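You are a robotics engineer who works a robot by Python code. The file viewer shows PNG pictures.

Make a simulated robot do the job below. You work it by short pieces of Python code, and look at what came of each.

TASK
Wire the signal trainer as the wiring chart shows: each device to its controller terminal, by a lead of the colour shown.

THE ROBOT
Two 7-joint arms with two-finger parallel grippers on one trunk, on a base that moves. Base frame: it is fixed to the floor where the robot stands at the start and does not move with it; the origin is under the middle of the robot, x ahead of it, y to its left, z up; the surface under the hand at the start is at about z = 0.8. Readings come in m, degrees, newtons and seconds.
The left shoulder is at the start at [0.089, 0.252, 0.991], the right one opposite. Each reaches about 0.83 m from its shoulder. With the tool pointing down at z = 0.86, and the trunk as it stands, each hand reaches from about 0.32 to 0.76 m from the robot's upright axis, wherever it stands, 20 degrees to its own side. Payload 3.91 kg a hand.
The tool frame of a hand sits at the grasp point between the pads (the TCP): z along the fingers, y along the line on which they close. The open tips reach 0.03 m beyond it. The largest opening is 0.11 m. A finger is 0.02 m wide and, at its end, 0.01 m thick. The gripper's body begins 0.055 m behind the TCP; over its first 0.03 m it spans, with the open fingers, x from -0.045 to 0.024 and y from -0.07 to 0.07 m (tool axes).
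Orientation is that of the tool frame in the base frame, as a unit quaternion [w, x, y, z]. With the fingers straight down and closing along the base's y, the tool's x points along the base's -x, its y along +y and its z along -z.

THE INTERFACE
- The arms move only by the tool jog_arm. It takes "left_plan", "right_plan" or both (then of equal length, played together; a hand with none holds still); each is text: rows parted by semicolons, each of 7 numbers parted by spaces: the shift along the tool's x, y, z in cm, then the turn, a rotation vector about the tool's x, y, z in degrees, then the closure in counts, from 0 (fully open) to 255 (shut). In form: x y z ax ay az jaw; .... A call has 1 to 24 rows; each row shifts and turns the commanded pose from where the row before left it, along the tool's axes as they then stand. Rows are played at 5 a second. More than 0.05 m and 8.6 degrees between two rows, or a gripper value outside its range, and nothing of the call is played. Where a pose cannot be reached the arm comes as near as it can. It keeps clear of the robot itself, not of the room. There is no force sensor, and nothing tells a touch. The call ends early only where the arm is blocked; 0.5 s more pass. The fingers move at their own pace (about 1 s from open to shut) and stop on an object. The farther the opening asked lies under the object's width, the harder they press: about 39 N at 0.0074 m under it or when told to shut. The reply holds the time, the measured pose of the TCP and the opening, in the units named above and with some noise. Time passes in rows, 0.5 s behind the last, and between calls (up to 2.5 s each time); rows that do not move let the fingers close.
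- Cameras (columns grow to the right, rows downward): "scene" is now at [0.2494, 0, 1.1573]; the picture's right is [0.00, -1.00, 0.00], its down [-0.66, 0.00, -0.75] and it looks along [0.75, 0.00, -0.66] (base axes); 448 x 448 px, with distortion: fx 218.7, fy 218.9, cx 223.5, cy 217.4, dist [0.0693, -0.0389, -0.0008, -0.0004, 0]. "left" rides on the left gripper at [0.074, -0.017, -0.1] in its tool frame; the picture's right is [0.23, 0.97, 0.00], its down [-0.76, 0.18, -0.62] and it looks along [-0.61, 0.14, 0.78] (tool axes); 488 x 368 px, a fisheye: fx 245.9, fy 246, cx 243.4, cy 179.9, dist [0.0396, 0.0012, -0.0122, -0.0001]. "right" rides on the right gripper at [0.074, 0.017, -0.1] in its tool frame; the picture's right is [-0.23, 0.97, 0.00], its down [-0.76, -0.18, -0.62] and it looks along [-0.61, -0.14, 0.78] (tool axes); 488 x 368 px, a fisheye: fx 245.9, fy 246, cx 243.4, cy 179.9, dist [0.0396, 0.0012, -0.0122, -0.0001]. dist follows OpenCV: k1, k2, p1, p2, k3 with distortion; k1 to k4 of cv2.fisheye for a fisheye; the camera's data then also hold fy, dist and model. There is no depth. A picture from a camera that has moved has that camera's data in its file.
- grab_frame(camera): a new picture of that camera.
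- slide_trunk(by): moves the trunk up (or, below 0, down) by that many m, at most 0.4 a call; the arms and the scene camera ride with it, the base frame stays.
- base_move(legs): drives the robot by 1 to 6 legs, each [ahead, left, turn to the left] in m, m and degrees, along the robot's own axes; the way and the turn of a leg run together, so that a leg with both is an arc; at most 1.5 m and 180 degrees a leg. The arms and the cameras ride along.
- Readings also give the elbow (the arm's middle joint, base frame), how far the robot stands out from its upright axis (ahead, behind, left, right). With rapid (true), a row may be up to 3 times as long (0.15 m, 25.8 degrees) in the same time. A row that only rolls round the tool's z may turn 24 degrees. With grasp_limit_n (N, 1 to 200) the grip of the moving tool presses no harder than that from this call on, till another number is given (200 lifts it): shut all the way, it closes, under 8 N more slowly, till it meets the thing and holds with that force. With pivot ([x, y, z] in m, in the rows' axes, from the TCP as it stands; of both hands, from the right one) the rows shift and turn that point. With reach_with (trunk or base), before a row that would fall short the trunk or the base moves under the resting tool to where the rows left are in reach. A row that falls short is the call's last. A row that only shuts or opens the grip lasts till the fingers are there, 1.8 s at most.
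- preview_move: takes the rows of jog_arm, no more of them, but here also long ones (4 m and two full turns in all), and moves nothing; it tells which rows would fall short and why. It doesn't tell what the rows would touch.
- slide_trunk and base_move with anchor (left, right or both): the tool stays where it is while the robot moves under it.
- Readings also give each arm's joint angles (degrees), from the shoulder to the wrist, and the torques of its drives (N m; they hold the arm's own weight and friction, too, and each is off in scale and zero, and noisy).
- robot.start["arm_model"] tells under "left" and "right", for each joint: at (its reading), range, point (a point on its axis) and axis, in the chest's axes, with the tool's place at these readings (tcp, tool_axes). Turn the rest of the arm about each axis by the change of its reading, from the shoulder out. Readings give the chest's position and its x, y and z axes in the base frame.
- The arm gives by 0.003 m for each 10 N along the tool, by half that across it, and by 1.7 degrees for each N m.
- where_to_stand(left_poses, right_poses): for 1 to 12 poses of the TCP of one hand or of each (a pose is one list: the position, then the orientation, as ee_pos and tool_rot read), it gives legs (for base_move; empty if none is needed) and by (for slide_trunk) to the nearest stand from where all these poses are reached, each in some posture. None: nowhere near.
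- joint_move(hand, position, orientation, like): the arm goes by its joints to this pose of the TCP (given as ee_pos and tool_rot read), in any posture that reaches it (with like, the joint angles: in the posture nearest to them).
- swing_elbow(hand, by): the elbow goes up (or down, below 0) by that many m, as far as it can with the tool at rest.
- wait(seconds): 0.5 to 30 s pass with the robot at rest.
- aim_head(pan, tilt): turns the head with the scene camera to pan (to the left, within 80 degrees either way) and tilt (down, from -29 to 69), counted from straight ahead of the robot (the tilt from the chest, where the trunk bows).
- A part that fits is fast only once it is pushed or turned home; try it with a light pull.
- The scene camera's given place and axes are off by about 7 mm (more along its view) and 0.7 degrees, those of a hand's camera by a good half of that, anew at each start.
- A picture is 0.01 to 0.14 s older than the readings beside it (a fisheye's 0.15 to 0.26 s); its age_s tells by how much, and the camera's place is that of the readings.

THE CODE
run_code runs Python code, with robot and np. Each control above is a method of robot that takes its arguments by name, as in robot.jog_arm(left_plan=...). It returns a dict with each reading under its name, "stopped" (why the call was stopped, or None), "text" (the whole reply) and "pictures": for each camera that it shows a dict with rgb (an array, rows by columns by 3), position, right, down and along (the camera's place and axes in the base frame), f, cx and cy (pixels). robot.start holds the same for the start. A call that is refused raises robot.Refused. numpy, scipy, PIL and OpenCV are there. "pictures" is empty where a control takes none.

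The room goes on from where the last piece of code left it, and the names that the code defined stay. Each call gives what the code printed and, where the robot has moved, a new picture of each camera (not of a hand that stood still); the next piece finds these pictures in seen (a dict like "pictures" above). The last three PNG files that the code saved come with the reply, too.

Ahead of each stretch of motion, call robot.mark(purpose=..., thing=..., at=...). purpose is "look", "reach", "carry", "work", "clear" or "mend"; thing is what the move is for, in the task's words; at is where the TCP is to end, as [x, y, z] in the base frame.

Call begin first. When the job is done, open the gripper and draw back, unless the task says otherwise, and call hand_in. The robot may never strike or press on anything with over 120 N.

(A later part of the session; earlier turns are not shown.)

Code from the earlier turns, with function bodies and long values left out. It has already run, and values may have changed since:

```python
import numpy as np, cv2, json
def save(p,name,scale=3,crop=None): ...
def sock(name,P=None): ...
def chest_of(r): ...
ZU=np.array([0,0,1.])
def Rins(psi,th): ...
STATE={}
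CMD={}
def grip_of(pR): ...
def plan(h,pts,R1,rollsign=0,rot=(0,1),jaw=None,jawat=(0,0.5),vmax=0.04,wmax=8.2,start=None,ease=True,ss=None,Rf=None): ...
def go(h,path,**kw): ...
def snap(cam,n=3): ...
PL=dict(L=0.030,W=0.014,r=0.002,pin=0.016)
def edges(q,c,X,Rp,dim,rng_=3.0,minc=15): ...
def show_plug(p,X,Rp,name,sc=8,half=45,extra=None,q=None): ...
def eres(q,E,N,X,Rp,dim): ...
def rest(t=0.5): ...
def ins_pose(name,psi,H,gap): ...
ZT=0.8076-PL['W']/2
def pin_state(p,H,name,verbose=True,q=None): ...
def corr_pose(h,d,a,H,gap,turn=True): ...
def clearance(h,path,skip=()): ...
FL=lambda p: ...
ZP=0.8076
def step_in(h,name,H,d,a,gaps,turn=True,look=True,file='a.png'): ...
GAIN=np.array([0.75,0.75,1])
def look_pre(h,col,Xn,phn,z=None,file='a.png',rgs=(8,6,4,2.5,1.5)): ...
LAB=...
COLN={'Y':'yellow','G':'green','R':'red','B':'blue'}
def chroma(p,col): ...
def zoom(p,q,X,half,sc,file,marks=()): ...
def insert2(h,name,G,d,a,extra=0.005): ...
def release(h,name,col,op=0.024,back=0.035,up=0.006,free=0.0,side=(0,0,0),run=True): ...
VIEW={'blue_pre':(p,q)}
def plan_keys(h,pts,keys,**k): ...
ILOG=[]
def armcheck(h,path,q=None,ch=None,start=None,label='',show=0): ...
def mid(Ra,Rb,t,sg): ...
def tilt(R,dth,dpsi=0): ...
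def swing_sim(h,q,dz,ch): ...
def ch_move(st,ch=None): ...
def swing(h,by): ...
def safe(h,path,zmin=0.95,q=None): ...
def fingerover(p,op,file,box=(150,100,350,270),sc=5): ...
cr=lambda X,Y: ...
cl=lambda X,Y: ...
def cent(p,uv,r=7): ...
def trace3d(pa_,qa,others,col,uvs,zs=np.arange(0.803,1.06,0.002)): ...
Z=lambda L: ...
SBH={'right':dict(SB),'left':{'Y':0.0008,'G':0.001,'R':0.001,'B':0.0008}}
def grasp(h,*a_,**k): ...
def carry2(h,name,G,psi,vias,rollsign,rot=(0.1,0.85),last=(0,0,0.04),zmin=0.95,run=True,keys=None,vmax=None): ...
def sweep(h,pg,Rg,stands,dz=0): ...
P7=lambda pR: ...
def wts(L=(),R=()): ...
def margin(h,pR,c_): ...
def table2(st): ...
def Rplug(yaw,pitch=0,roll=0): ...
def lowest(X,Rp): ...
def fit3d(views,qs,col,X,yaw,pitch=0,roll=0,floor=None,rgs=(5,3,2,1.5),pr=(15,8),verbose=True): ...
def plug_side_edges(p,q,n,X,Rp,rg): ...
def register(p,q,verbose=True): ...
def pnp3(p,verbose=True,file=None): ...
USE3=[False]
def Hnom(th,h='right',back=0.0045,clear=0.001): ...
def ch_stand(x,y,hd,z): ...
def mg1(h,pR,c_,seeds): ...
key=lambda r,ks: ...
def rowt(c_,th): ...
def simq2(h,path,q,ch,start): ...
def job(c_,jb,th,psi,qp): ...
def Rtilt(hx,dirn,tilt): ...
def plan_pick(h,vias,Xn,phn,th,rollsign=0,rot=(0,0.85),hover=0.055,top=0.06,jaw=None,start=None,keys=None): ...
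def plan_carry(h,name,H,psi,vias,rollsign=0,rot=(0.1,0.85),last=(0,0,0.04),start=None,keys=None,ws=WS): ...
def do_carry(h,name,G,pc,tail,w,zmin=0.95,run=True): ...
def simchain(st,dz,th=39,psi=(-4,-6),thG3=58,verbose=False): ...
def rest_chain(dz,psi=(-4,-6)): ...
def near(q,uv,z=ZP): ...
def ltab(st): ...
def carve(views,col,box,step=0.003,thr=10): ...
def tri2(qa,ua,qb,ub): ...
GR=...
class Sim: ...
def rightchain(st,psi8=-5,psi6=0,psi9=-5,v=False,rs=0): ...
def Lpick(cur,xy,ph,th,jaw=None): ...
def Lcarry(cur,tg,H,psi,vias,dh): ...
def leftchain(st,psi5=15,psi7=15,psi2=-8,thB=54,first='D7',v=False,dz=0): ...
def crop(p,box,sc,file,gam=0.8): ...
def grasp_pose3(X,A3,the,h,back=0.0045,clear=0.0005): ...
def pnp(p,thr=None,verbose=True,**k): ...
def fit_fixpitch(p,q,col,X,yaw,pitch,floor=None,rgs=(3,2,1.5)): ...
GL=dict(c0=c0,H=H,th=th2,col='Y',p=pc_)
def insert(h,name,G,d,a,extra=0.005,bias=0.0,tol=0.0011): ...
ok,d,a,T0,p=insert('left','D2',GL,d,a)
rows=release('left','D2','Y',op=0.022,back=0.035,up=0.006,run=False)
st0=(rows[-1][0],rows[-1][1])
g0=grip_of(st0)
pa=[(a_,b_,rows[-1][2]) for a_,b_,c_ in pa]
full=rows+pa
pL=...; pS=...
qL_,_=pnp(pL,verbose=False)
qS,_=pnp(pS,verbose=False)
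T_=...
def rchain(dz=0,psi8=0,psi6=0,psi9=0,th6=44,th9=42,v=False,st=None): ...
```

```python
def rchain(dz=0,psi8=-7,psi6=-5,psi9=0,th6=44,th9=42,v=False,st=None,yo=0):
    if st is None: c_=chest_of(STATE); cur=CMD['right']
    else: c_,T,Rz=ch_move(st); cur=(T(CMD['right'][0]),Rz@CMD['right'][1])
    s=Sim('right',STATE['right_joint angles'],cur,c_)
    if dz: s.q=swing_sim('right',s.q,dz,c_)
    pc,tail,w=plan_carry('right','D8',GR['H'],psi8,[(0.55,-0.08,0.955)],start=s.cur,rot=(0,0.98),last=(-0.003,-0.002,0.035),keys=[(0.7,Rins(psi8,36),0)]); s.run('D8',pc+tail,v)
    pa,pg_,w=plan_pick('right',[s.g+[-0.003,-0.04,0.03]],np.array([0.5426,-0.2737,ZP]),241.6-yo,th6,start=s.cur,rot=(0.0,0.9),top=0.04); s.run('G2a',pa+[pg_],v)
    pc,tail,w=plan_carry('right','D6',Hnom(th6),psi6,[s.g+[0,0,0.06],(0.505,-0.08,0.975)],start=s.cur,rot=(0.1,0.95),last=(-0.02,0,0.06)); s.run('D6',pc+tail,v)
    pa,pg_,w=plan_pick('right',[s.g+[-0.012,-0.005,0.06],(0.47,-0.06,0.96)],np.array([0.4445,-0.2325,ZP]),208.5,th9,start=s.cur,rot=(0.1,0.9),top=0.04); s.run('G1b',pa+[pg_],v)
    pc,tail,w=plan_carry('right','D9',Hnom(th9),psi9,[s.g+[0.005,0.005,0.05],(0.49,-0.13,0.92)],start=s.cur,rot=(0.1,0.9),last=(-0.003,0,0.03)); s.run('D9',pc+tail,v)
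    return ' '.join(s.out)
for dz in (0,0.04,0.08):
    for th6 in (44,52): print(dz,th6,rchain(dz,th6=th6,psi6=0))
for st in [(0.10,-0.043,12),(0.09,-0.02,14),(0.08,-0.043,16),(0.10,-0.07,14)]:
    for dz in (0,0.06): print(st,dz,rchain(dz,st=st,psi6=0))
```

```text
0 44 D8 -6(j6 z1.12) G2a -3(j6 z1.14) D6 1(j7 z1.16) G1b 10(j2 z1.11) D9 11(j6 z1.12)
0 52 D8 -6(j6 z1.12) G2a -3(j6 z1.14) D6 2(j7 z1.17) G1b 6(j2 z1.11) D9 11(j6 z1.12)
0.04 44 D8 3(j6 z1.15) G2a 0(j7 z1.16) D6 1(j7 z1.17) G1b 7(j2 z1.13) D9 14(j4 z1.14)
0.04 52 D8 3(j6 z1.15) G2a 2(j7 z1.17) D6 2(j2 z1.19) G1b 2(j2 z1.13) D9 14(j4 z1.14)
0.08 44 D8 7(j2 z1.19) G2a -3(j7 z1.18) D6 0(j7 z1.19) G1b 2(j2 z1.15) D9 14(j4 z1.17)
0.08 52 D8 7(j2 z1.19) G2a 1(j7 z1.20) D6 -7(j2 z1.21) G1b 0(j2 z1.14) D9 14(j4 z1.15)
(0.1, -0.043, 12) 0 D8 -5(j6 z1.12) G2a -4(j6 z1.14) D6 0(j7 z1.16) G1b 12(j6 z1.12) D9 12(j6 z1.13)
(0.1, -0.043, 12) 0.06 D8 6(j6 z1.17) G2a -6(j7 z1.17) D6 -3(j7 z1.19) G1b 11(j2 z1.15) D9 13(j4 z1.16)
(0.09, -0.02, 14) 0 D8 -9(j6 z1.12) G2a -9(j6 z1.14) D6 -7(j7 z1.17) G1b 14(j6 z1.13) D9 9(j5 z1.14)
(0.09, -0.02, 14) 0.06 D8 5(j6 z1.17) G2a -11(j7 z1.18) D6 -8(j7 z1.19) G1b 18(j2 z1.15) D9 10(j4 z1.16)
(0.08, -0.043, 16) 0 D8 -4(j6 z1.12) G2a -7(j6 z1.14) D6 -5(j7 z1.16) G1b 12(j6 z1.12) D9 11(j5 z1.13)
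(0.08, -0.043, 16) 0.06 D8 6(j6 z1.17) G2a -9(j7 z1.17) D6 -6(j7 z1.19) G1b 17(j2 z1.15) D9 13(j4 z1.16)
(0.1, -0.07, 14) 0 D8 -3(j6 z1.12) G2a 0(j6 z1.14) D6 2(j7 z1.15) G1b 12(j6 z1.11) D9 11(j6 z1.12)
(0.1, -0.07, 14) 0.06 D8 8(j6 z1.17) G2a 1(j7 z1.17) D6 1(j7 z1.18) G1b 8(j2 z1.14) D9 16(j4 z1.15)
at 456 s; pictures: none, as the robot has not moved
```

```python
psi8=-6
robot.mark(purpose='carry',thing='green plug to HORN',at=FL(ins_pose('D8',psi8,GR['H'],0.009)[0]))
swing('right',0.05)
def plan_carry_g(h,name,H,psi,vias,gap,rot=(0,0.98),last=(0,0,0.04),keys=None):
    pi_,Ri=ins_pose(name,psi,H,gap); g1=grip_of((pi_,Ri)); pts=list(vias)+[g1+np.array(last),g1]
    pa=plan_keys(h,pts,(keys or [])+[(rot[1],Ri,0)],wmax=8.2,vmax=0.04)
    pe,Re_=ins_pose(name,psi,H,-0.019); return [(a,b,255) for a,b,c in pa],[(pe,Re_,255),(pe-Re_[:,2]*0.035+ZU*0.012,Re_,255)],8.2
pc,tail,w=plan_carry_g('right','D8',GR['H'],psi8,[(0.55,-0.08,0.955)],0.013,last=(-0.004,-0.002,0.032),keys=[(0.7,Rins(psi8,38),0)])
armcheck('right',pc+tail,show=3)
d,a,p=do_carry('right','D8',GR,pc,tail,w)
pS=snap('scene',5); crop(pS,(70,110,350,262),5,'b.png');
```

```text
swing 457.2 [125.4, 48.2, -120.3, 119.9, -105.7, 58.6, -120.3] [0.4582, -0.4936, 1.2763] None
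    2 [ 0.58 -0.12  0.96] [ 121.   33. -117.  129. -122.   73.  -78.] [ 0.5  -0.41  1.27]
    5 [ 0.52 -0.03  0.94] [ 113.    7. -115.  124. -128.   95.  -44.] [ 0.53 -0.26  1.23]
    8 [ 0.52 -0.01  0.89] [ 104.   -9. -128.  115. -142.  106.  -31.] [ 0.5  -0.18  1.18]
 right rows 11 err 0.0 max q2 47.0 min elbow z 1.16 margins [45 11 15 15 20  4 56] end [ 102  -12 -127  116 -140  111  -29]
clear mm: finger-box 3@9, finger-plug 14@9, body-box 36@9
check: elbow z 1.16 margin 4.1 end [ 102  -12 -127  116 -140  111  -29] every row is in reach
rows 9 w 8.2
t 459.5 tcp [ 0.4921 -0.0021  0.9063] err mm [-0.4  1.4  1.6] deg [-0.  -0.2 -0. ] open 0.0117 q [106.3, -10.6, -129.6, 115.1, -139.3, 104.9, -28.7] stop None
in hand: along, across, up, yaw [0.3  0.23 0.01 0.01] n 25 rms 0.31
slip since grasp mm 0.34
pnp2 right {'D4': 25, 'D5': 44, 'D6': 48, 'D7': 37, 'D8': 48, 'D9': 48} shift [ 0.1  0.2 -1.6] turn [ 0.09 -0.33  0.06] bias [0.09 0.   0.   0.   0.  ] med px 0.09
D8 tip offset mm: ahead -0.2 left 0.1 up 16.6  lean deg: ahead 0.4 left -0.0
at 460 s; pictures: scene, right, a.png, l.png, b.png
```

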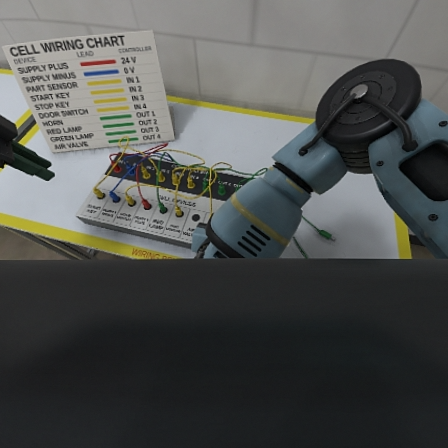

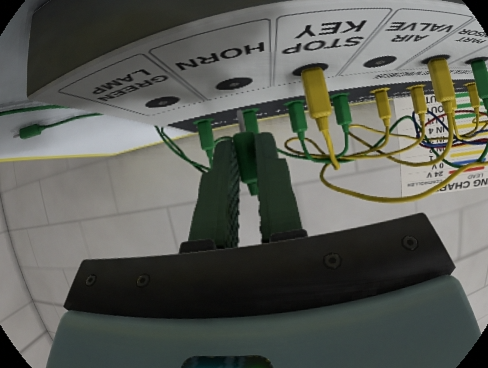

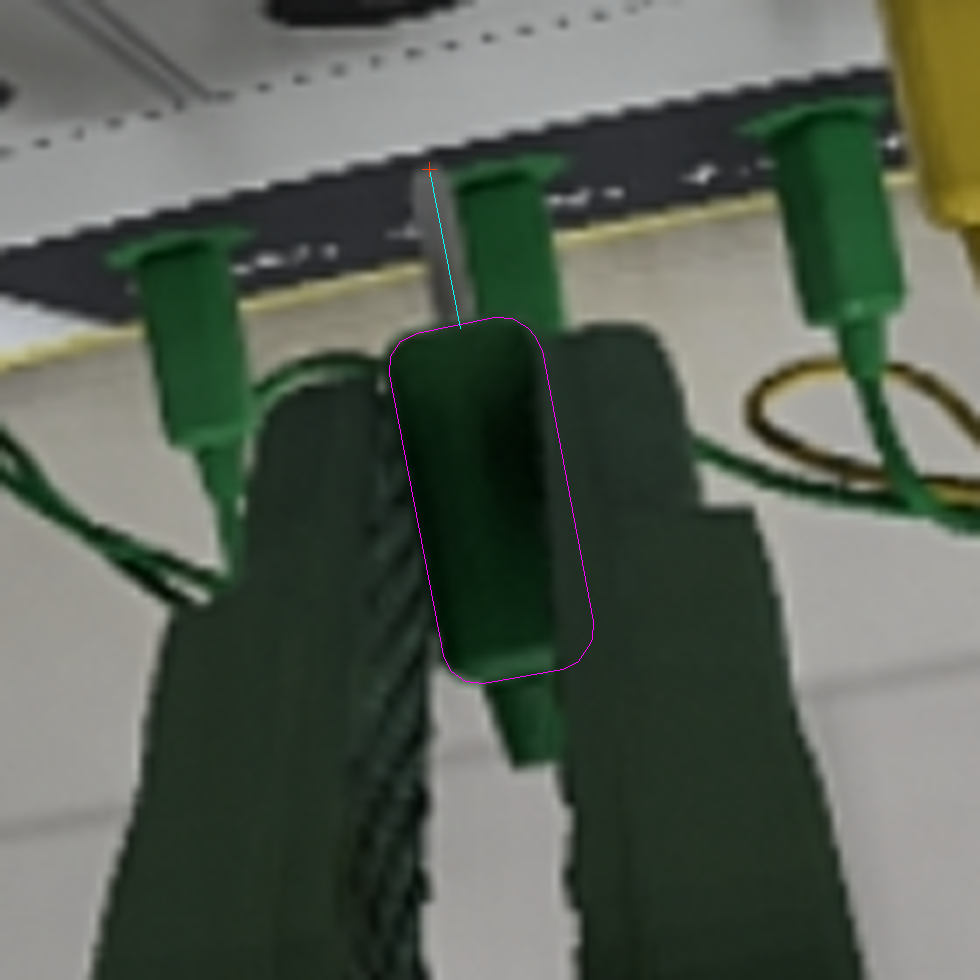

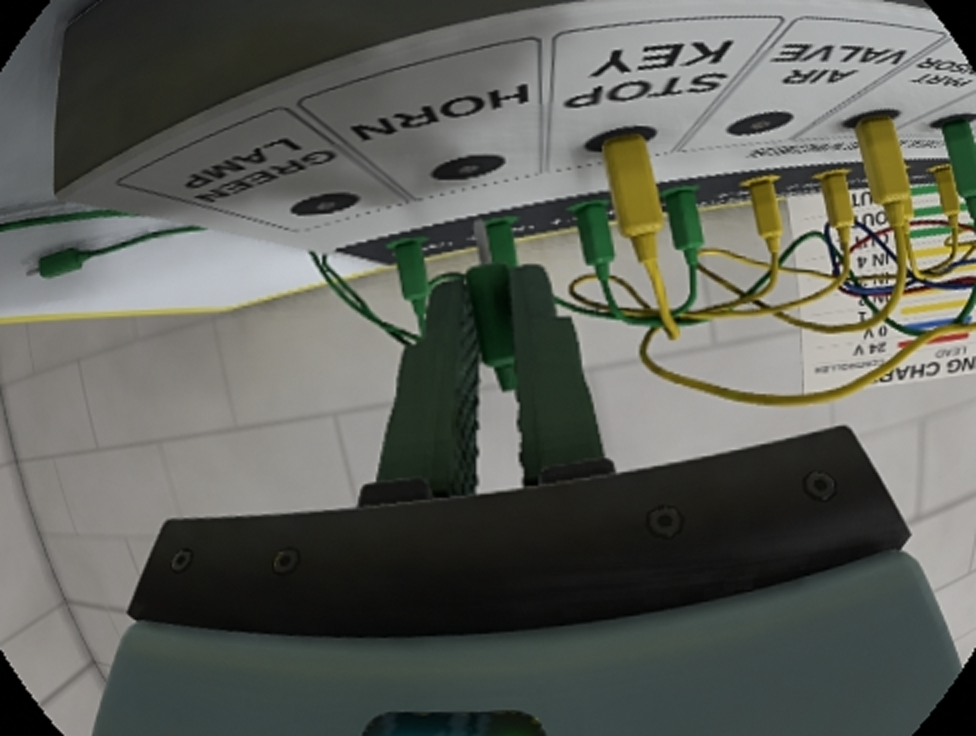

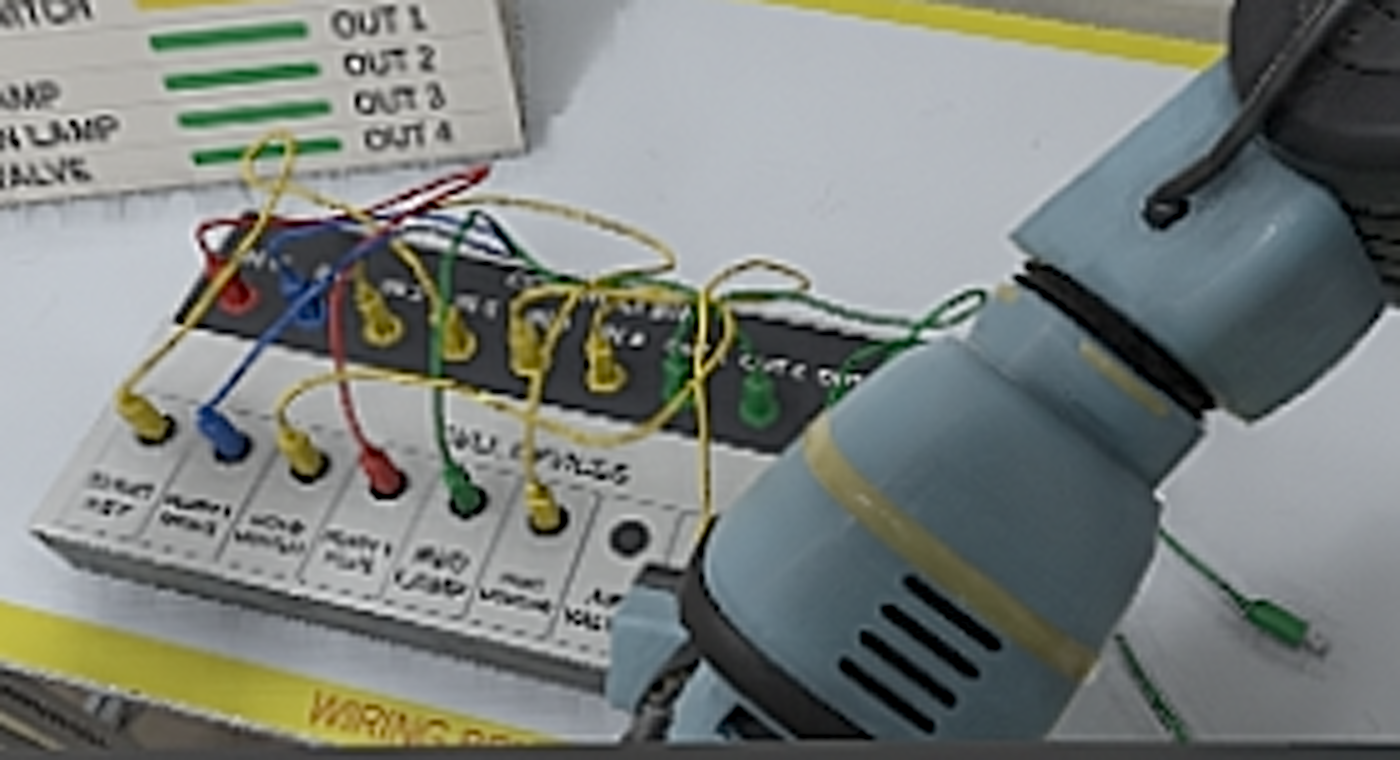

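```python
q,_=pnp(p); register(p,q)
def side_check(h,G,name,p,obs='left',half=22,sc=20):
    d,a,q,(pt,Rt)=pin_state(p,G['H'],name,verbose=False); c,Rp=G['H']; Xw=pt+Rt@c; Rw=Rt@Rp; hd=Rt[:,2]*[1,1,0]; hd/=np.linalg.norm(hd)
    po=snap(obs,12); u3=USE3[0]; USE3[0]=False; qo,_=pnp(po); USE3[0]=u3
    show_plug(po,Xw,Rw,'b.png',half=half,sc=sc,q=qo)
    E,N=edges(qo,chroma(po,G['col']),Xw,Rw,PL,1.5)
    if len(E):
        r0=eres(qo,E,N,Xw,Rw,PL); r1=eres(qo,E,N,Xw+hd*0.001,Rw,PL); print([round(float(a_/(a_-b_)),1) for a_,b_ in zip(r0,r1) if abs(a_-b_)>0.25])
    return po,qo,Xw,Rw
po,qo,Xw,Rw=side_check('right',GR,'D8',p)
zoom(po,qo,sock('D8')+ZU*0.02,22,20,'c.png',marks=[Xw+Rw[:,0]*0.0288,Xw+Rw[:,0]*0.0148,sock('D8')]);
```

```text
pnp2 right {'D4': 25, 'D5': 44, 'D6': 48, 'D7': 37, 'D8': 48, 'D9': 48} shift [ 0.1  0.2 -1.6] turn [ 0.09 -0.33  0.06] bias [0.09 0.   0.   0.   0.  ] med px 0.09
  C5 47 / 47 [ 0.5  0.6 24.3  0.6];  C6 45 / 56 [  0.2   0.9 -39.6   0.4];  C7 49 / 58 [ 0.2  0.6 40.1  0.1];  C9 48 / 48 [ 0.2  0.2 -2.2  0.1];  D5 101 / 106 [ 0.5  0.1  2.8 -0.2];  D7 102 / 116 [ 0.4 -0.3 86.7 -0.7];
pnp2 left {'D0': 34, 'D1': 37, 'D2': 35, 'D3': 39, 'D4': 39, 'D5': 37, 'D6': 48, 'D7': 37, 'D8': 48, 'D9': 39, 'C0': 37, 'C1': 37, 'C2': 39, 'C3': 36, 'C6': 32, 'C7': 48} shift [ 1.1 -1.3  0.3] turn [-0.15  0.   -0.06] bias [-0.03  0.15  0.28  0.08 -0.25] med px 0.12
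[1.9, 1.2, 2.0, 0.5, 0.3, 0.1, -0.0, -0.1, -0.5, -0.6]
at 460 s; pictures: b.png, c.png
```

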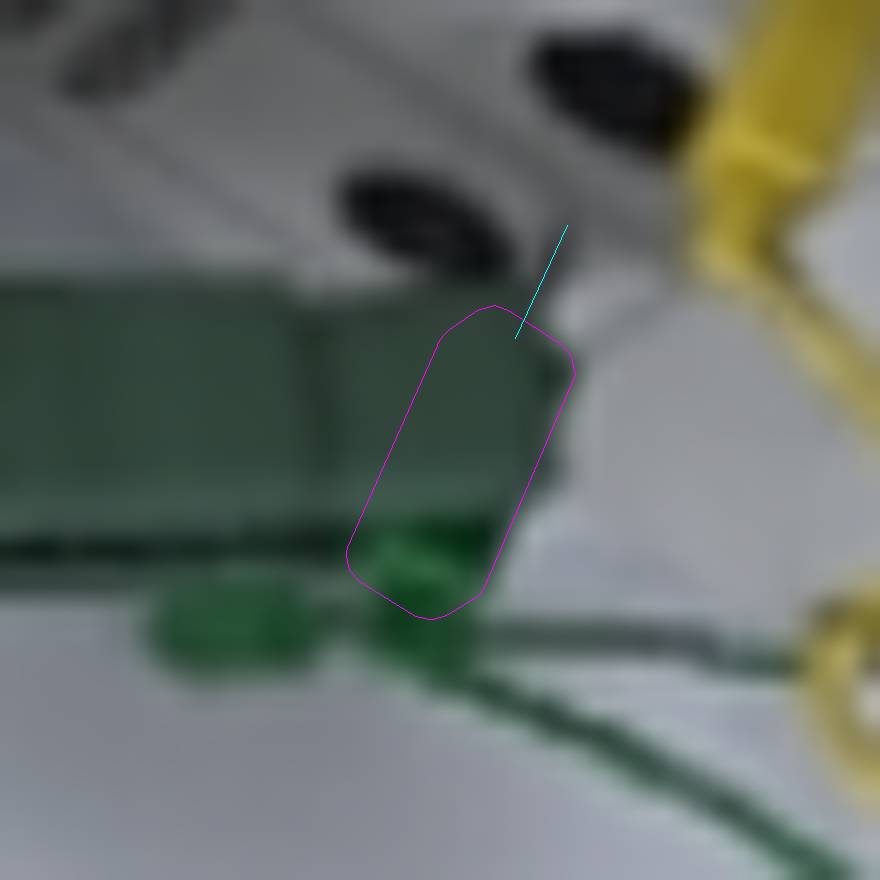

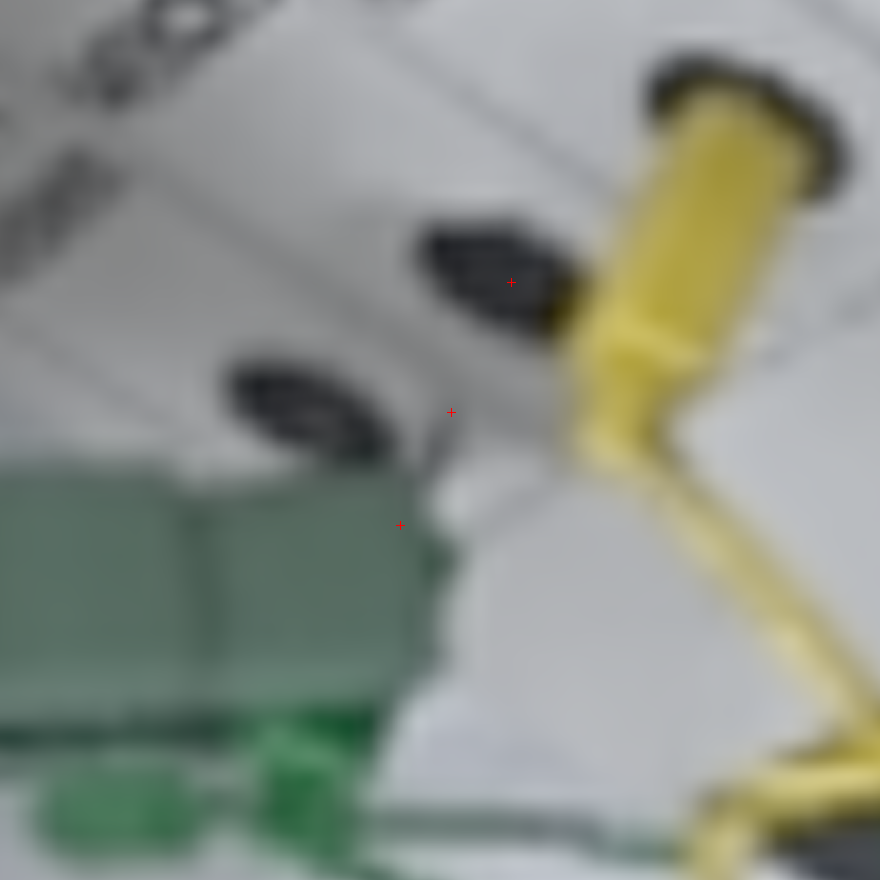

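```python
USE3[0]=True
try:
    d,a,q,_=pin_state(p,GR['H'],'D8'); ok,d,a,T0,p=insert('right','D8',GR,d,a,bias=-0.0003); print(ok); save(p,'l.png',2)
finally: USE3[0]=False
```

```text
pnp3 {'C5': 47, 'C6': 56, 'C7': 57, 'C9': 49, 'D5': 106, 'D7': 116} sockets 6 shift [ 0.1  0.2 -1.4] turn [ 0.09 -0.27  0.06] med px 0.12
D8 tip offset mm: ahead -0.1 left 0.1 up 16.7  lean deg: ahead 0.3 left -0.0
t 460.8 tcp [ 0.4915 -0.0033  0.8927] err mm [-1.1  0.3  1.5] deg [ 0.  -0.3 -0.1] open 0.0117 q [104.6, -11.3, -131.3, 113.4, -140.5, 104.2, -28.0] stop None
pnp3 {'C5': 52, 'C6': 57, 'C7': 58, 'C9': 40, 'D5': 110, 'D7': 123} sockets 5 shift [-0.2  0.9 -0.3] turn [ 0.08 -0.28  0.09] med px 0.17
D8 tip offset mm: ahead -0.8 left -0.2 up 1.9  lean deg: ahead 0.3 left -0.0
t 462.1 tcp [ 0.4927 -0.004   0.8857] err mm [-0.3 -0.5  2.9] deg [-0.2 -0.3 -0.1] open 0.0119 q [103.8, -11.5, -132.1, 112.3, -140.9, 103.5, -28.0] stop None
pnp3 {'C5': 52, 'C6': 58, 'C7': 57, 'C9': 34, 'D5': 110, 'D7': 125} sockets 3 shift [ 0.8 -0.  -0.1] turn [-0.06 -0.37  0.03] med px 0.21
D8 tip offset mm: ahead 0.3 left 0.3 up -5.5  lean deg: ahead 0.2 left -0.0
force [1.1 0.1 2.2]
t 463.4 tcp [ 0.4932 -0.0028  0.8784] err mm [0.2 0.7 8.9] deg [-0.1 -0.9 -0.2] open 0.0119 q [102.5, -12.2, -133.3, 110.8, -141.8, 103.5, -27.6] stop None
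force [-1.9 -2.  18.3]
pnp3 {'C5': 52, 'C6': 56, 'C7': 57, 'D5': 104, 'D7': 121} sockets 0 shift [ 0.2 -0.8 -1. ] turn [ 0.04 -0.34  0.08] med px 0.22
D8 tip offset mm: ahead 0.4 left 0.4 up -13.7  lean deg: ahead 1.2 left -0.1
True
at 464 s; pictures: scene, right, a.png, l.png
```

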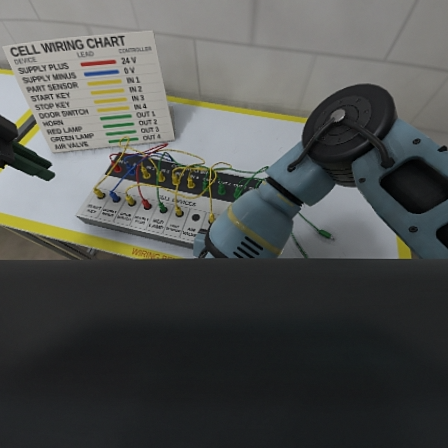

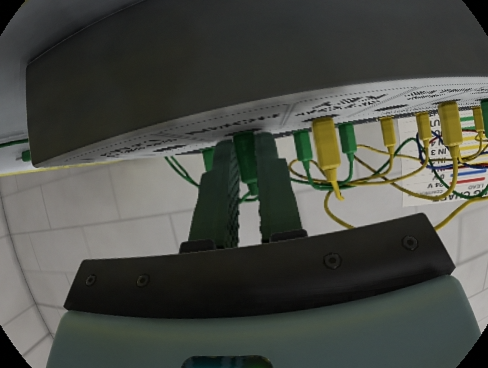

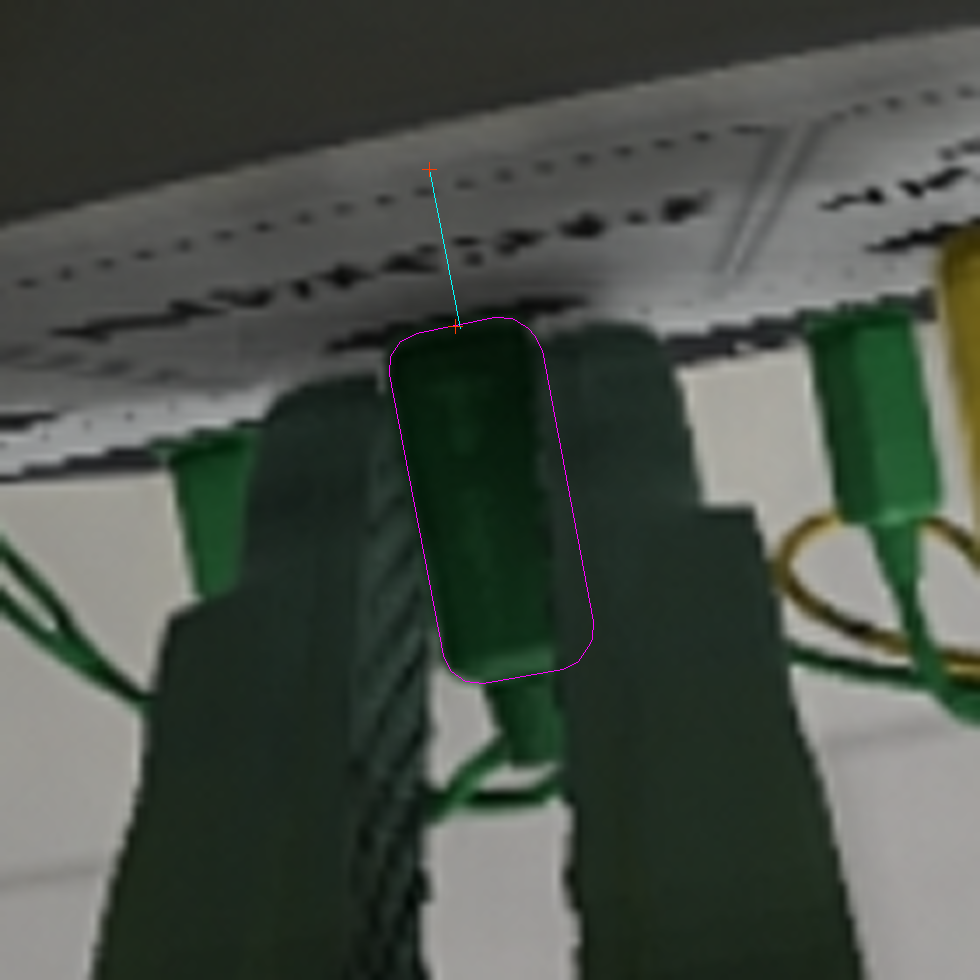

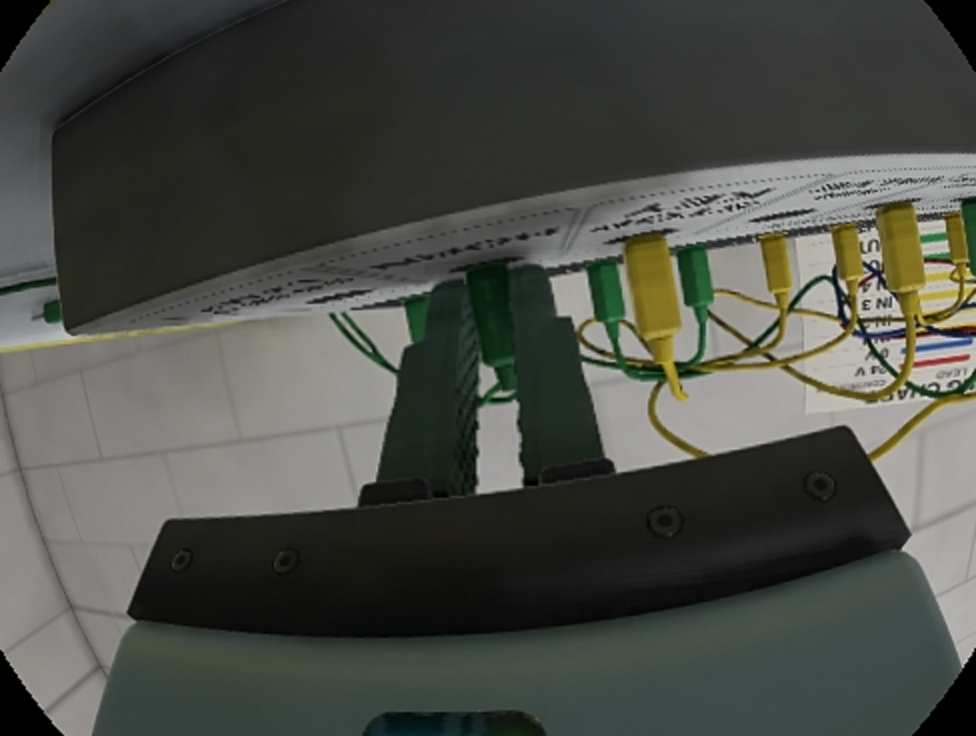

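```python
rows=release('right','D8','G',op=0.022,free=0.003,run=False); clearance('right',rows[1:],skip=('D8',))
if safe('right',rows): release('right','D8','G',op=0.022,free=0.003)
rest(); pR=snap('right',5); pS=snap('scene',8); pL=snap('left',8); qR_,_=pnp(pR,verbose=False); qS,_=pnp(pS,verbose=False); qL_,_=pnp(pL,verbose=False)
save(pR,'r.png',2)
try: X2a,A2a=fit3d([pR,pS],[qR_,qS],'G',np.array([0.5426,-0.2737,ZP]),241.6,0,floor=ZT,pr=(4,4))
except Exception as e: print(e)
try: X1b,A1b=fit3d([pL],[qL_],'G',np.array([0.4445,-0.2325,ZP]),208.5,0,floor=ZT,pr=(4,4),rgs=(3,2,1.5))
except Exception as e: print(e)
crop(pS,(180,140,360,262),7,'b.png');
```

```text
preview 4 rows: every row is in reach
clear mm: finger-box -0@0, finger-plug 14@0, body-box 32@0
check: elbow z 1.172 margin 7.0 end [ 103  -13 -130  116 -139  108  -26] every row is in reach
preview 4 rows: every row is in reach
t 465.4 tcp [0.465  0.0014 0.9014] err mm [1.  1.9 1.8] deg [-0.1 -0.  -0.2] open 0.0216 q [103.9, -13.4, -129.4, 115.8, -138.0, 108.4, -26.1] stop None
fit3d [ 0.5428 -0.275   0.8073] yaw,pitch,roll [245.2   1.2   0. ] sd [0.3 0.4 0.1 2.3 0.9 2.6] n [62, 35] rms 0.16 lowest 0.8008 bias [0.17 0.17]
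Singular matrix
at 466 s; pictures: scene, right, r.png, b.png
```

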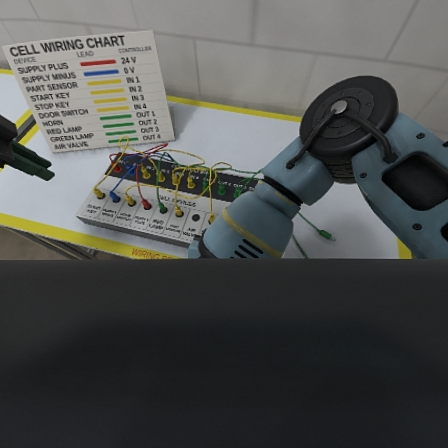

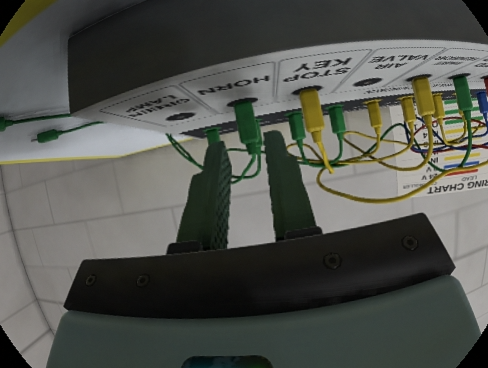

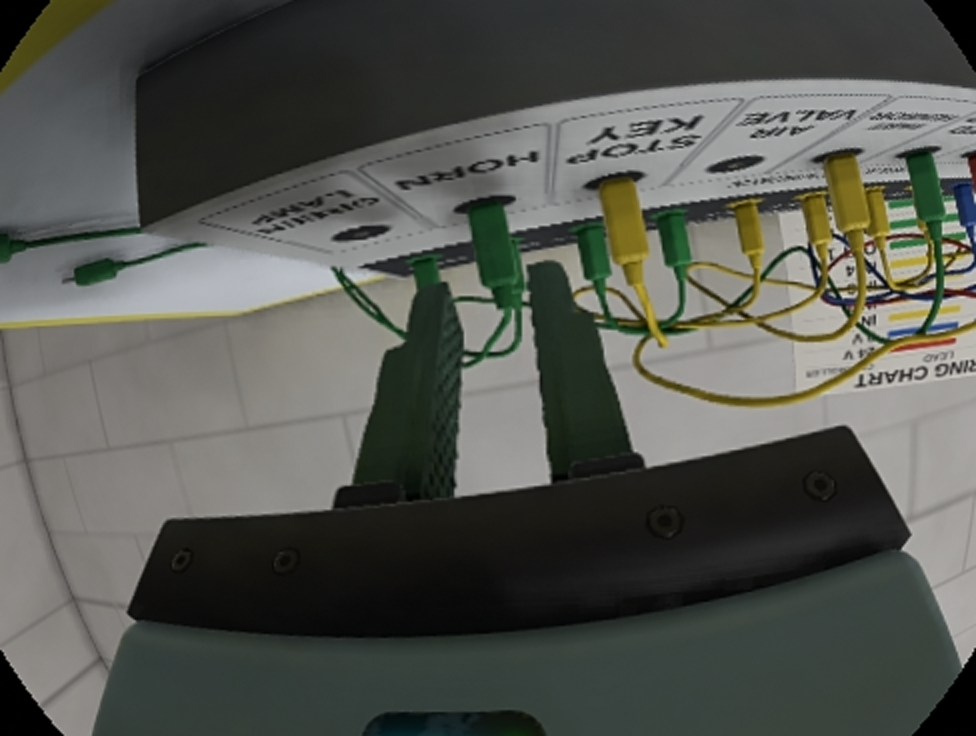

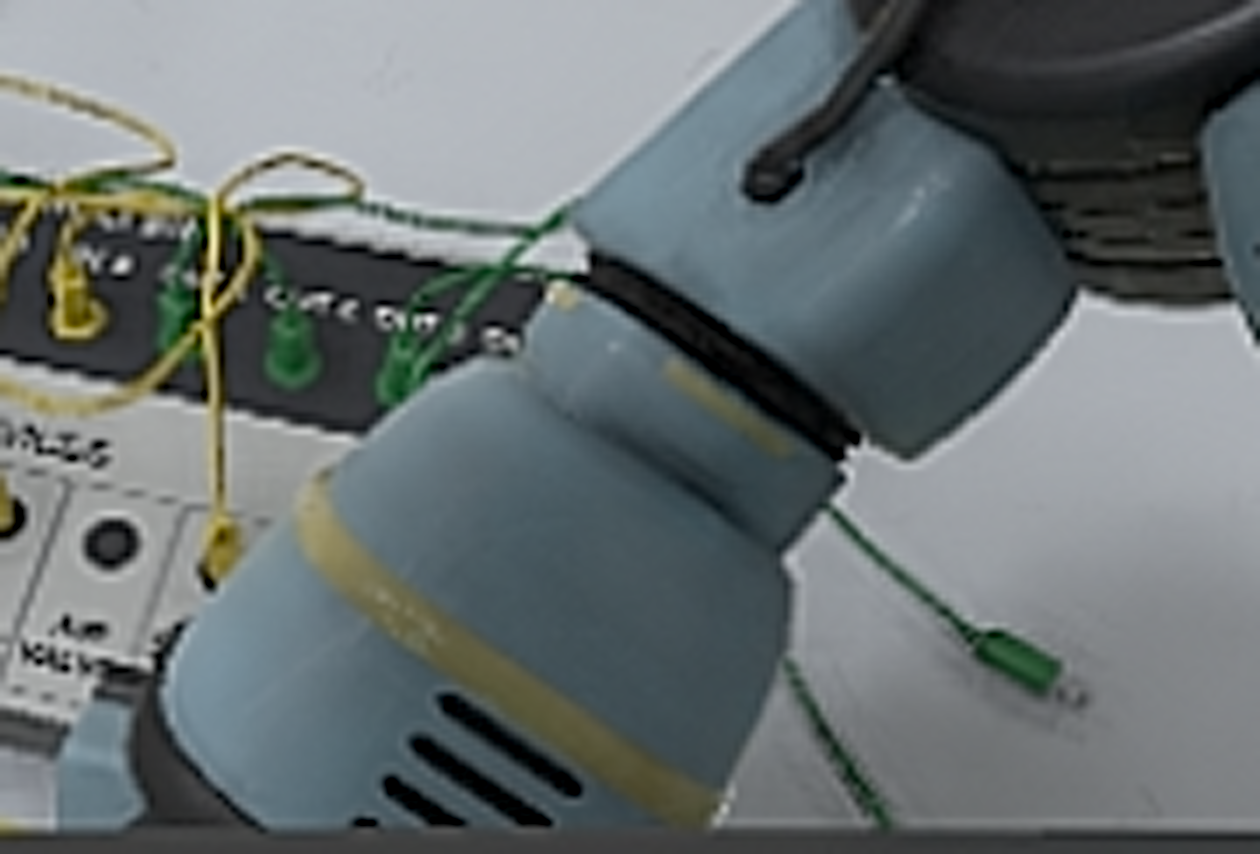

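```python
g=grip_of(CMD['right']); thR=44; Xn=np.array([0.4445,-0.2325,ZP]); phn=208.5
pa,pg_,w=plan_pick('right',[g+[-0.003,-0.035,0.035],(0.465,-0.14,0.93)],Xn,phn,thR,rot=(0.0,0.92),top=0.03,hover=0.05)
q1=armcheck('right',pa+[pg_],show=3,label=str(w)); clearance('right',pa+[pg_])
g2=grip_of(pg_[:2]); pc,tail,w2=plan_carry('right','D9',Hnom(thR),0,[g2+[0.005,0.005,0.05],(0.485,-0.13,0.92)],start=pg_[:2],rot=(0.1,0.92),last=(-0.004,0,0.03)); armcheck('right',pc+tail,q=q1,start=pg_[:2])
if safe('right',pa+[pg_]):
    robot.mark(purpose='reach',thing='free plug of the green lead in OUT 3',at=FL(pg_[0])); go('right',pa,**({'rapid':True} if w>8.3 else {})); rest()
    p,q,X,a=look_pre('right','G',Xn,phn); save(p,'r.png',2); pS=snap('scene',5); crop(pS,(180,140,360,262),7,'b.png')
```

```text
2 [ 0.48 -0.04  0.92] [ 111.   -3. -119.  123. -122.  101.  -42.] [ 0.52 -0.21  1.22]
    5 [ 0.48 -0.09  0.93] [ 114.   10. -114.  125. -106.   93.  -64.] [ 0.53 -0.28  1.24]
    8 [ 0.46 -0.14  0.93] [ 113.   23. -112.  122.  -90.   90.  -88.] [ 0.52 -0.35  1.24]
    11 [ 0.45 -0.21  0.92] [ 109.   34. -113.  117.  -78.   92. -114.] [ 0.5  -0.41  1.22]
    14 [ 0.44 -0.23  0.88] [ 100.   35. -115.  102.  -68.   96. -136.] [ 0.5  -0.42  1.17]
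8.2 right rows 17 err 0.0 max q2 36.0 min elbow z 1.13 margins [56 11 18 19 27  7 32] end [  93   31 -117   94  -73   91 -140]
clear mm: finger-table 1@16, finger-plug 17@0, finger-box 33@0, body-table 34@16
 right rows 17 err 0.0 max q2 36.0 min elbow z 1.14 margins [58 29 20 13 15 12 32] end [ 103    6 -123  131 -144  103  -39]
check: elbow z 1.133 margin 7.4 end [  93   31 -117   94  -73   91 -140] every row is in reach
t 469.4 tcp [ 0.461  -0.2243  0.882 ] err mm [ 0.9 -0.6  2.4] deg [-0.1 -0.1 -0.1] open 0.03 q [98.0, 34.1, -114.1, 100.2, -70.3, 95.7, -136.5] stop None
no sockets
no socket edges
plug [ 0.4442 -0.2339  0.8076] 208.4 rms 0.13 n 110 | free z [ 0.4441 -0.2341  0.8067] 0.12
at 470 s; pictures: scene, right, a.png, r.png, b.png
```

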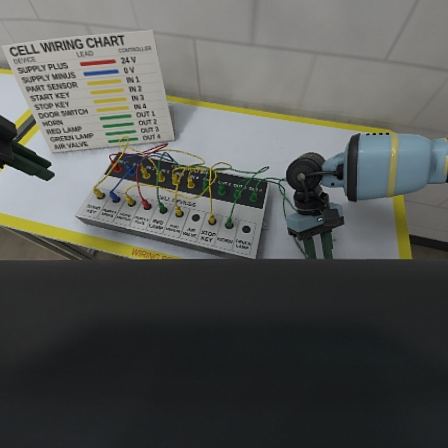

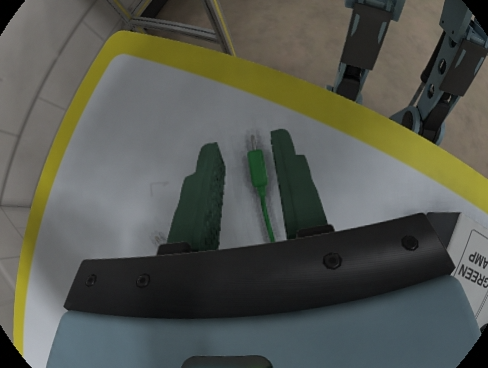

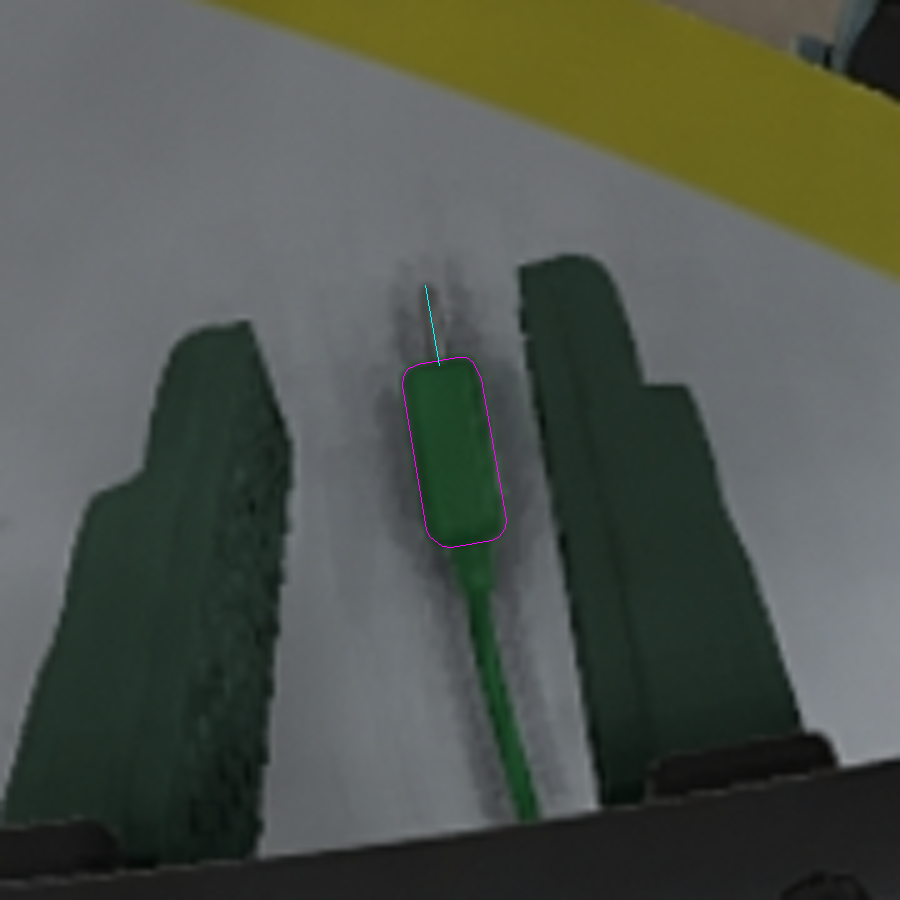

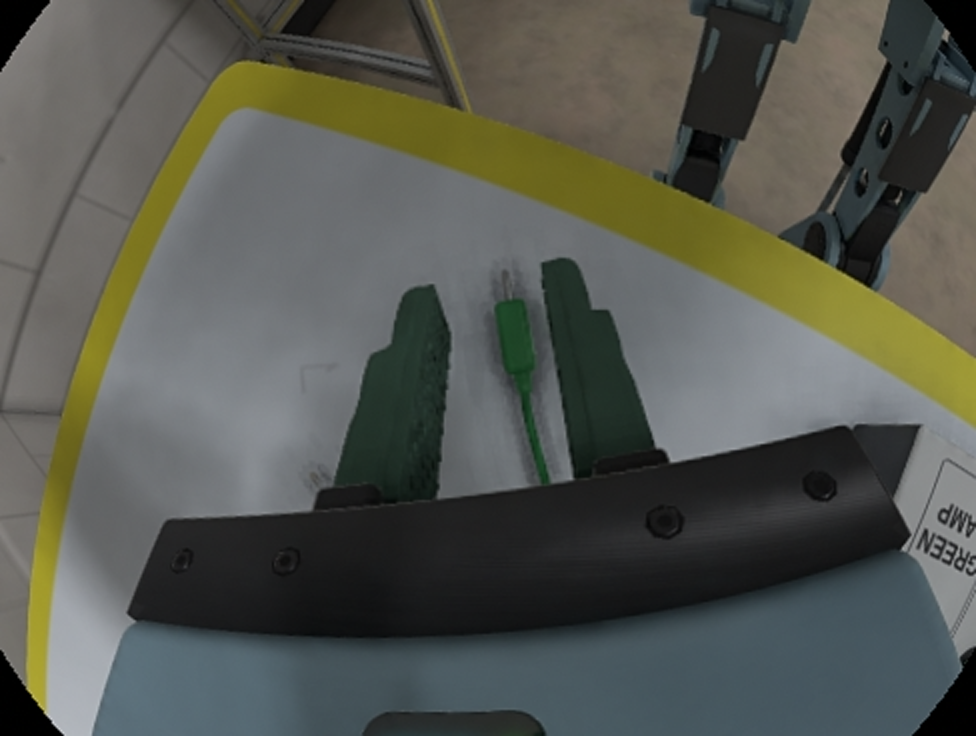

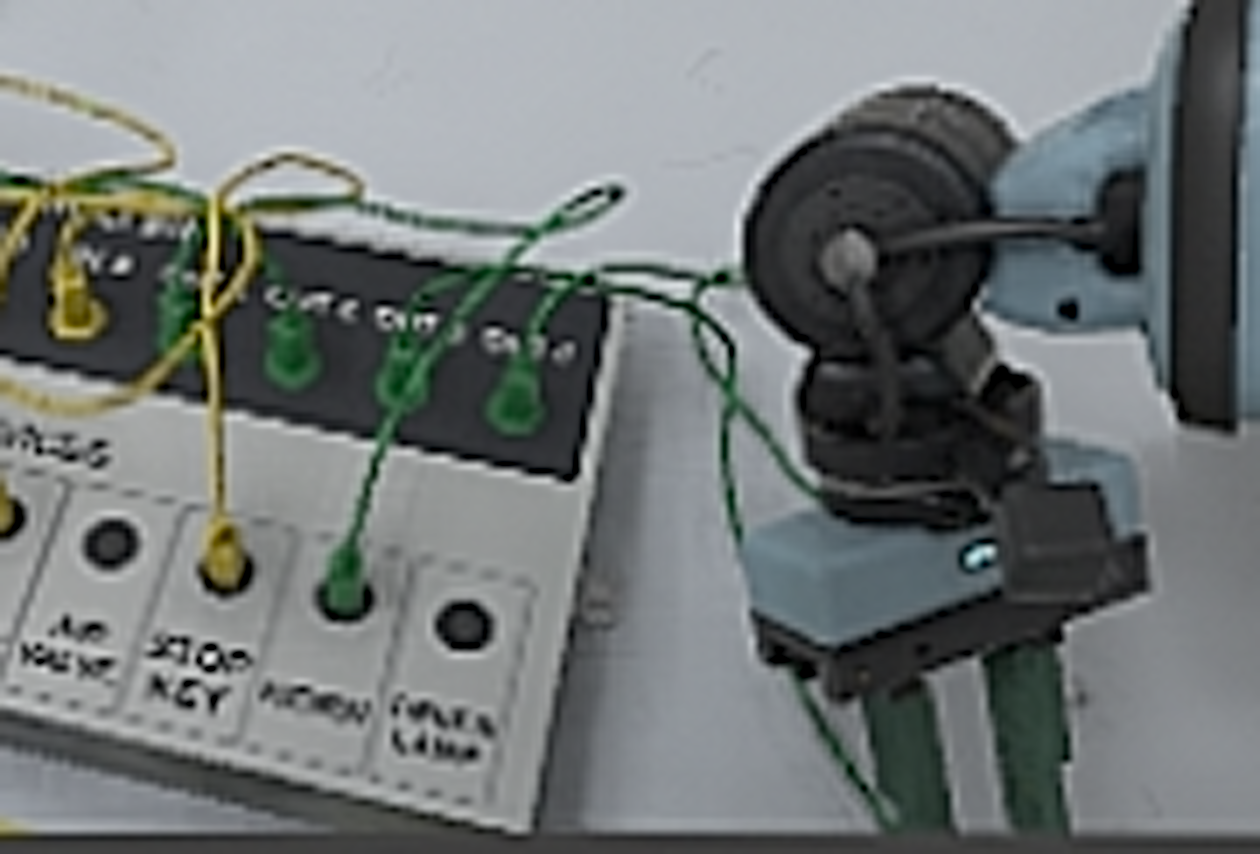

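```python
SBH['right']['G']=0.0
GR=grasp('right','G',p,q,X,a,thR,clear=0.0008,back=0.0055)
if GR: save(GR['p'],'r.png',2); print(GR['c0']*1e3,GR['H'][0]*1e3,GR['th'])
```

```text
clear mm: finger-table 1@0, body-table 34@0
t 471.1 tcp [ 0.4591 -0.224   0.8272] err mm [-0.7  0.3  1.5] deg [-0.3 -0.2 -0. ] open 0.0298 q [92.6, 31.0, -116.4, 93.3, -73.6, 91.9, -140.3] stop None
no sockets
no socket edges
plug in tool (along,across,up mm): by height [ 17.7  -0.3 -20.1] by size [ 17.6  -0.4 -19.7] rms 0.17 0.16 th 43.7 yaw -0.1
finger tip above the support mm -1.2
behind face 4.1, above support -1.0, across -0.3 mm
t 472.4 tcp [ 0.4608 -0.2244  0.8285] err mm [ 1.  -0.1  2.8] deg [-0.3 -0.  -0. ] open 0.012 q [92.6, 30.9, -116.4, 93.1, -73.5, 92.0, -140.3] stop None
no sockets
no socket edges
no sockets
no socket edges
hand rose mm 0.22 opening 0.012
in hand: along, across, up, yaw [ 0.79  0.2   0.01 -0.01] n 48 rms 0.14
[-2.3843 -0.25   26.6721] [-1.8349 -0.25   27.2361] 43.70995388757826
at 473 s; pictures: scene, right, a.png, r.png
```

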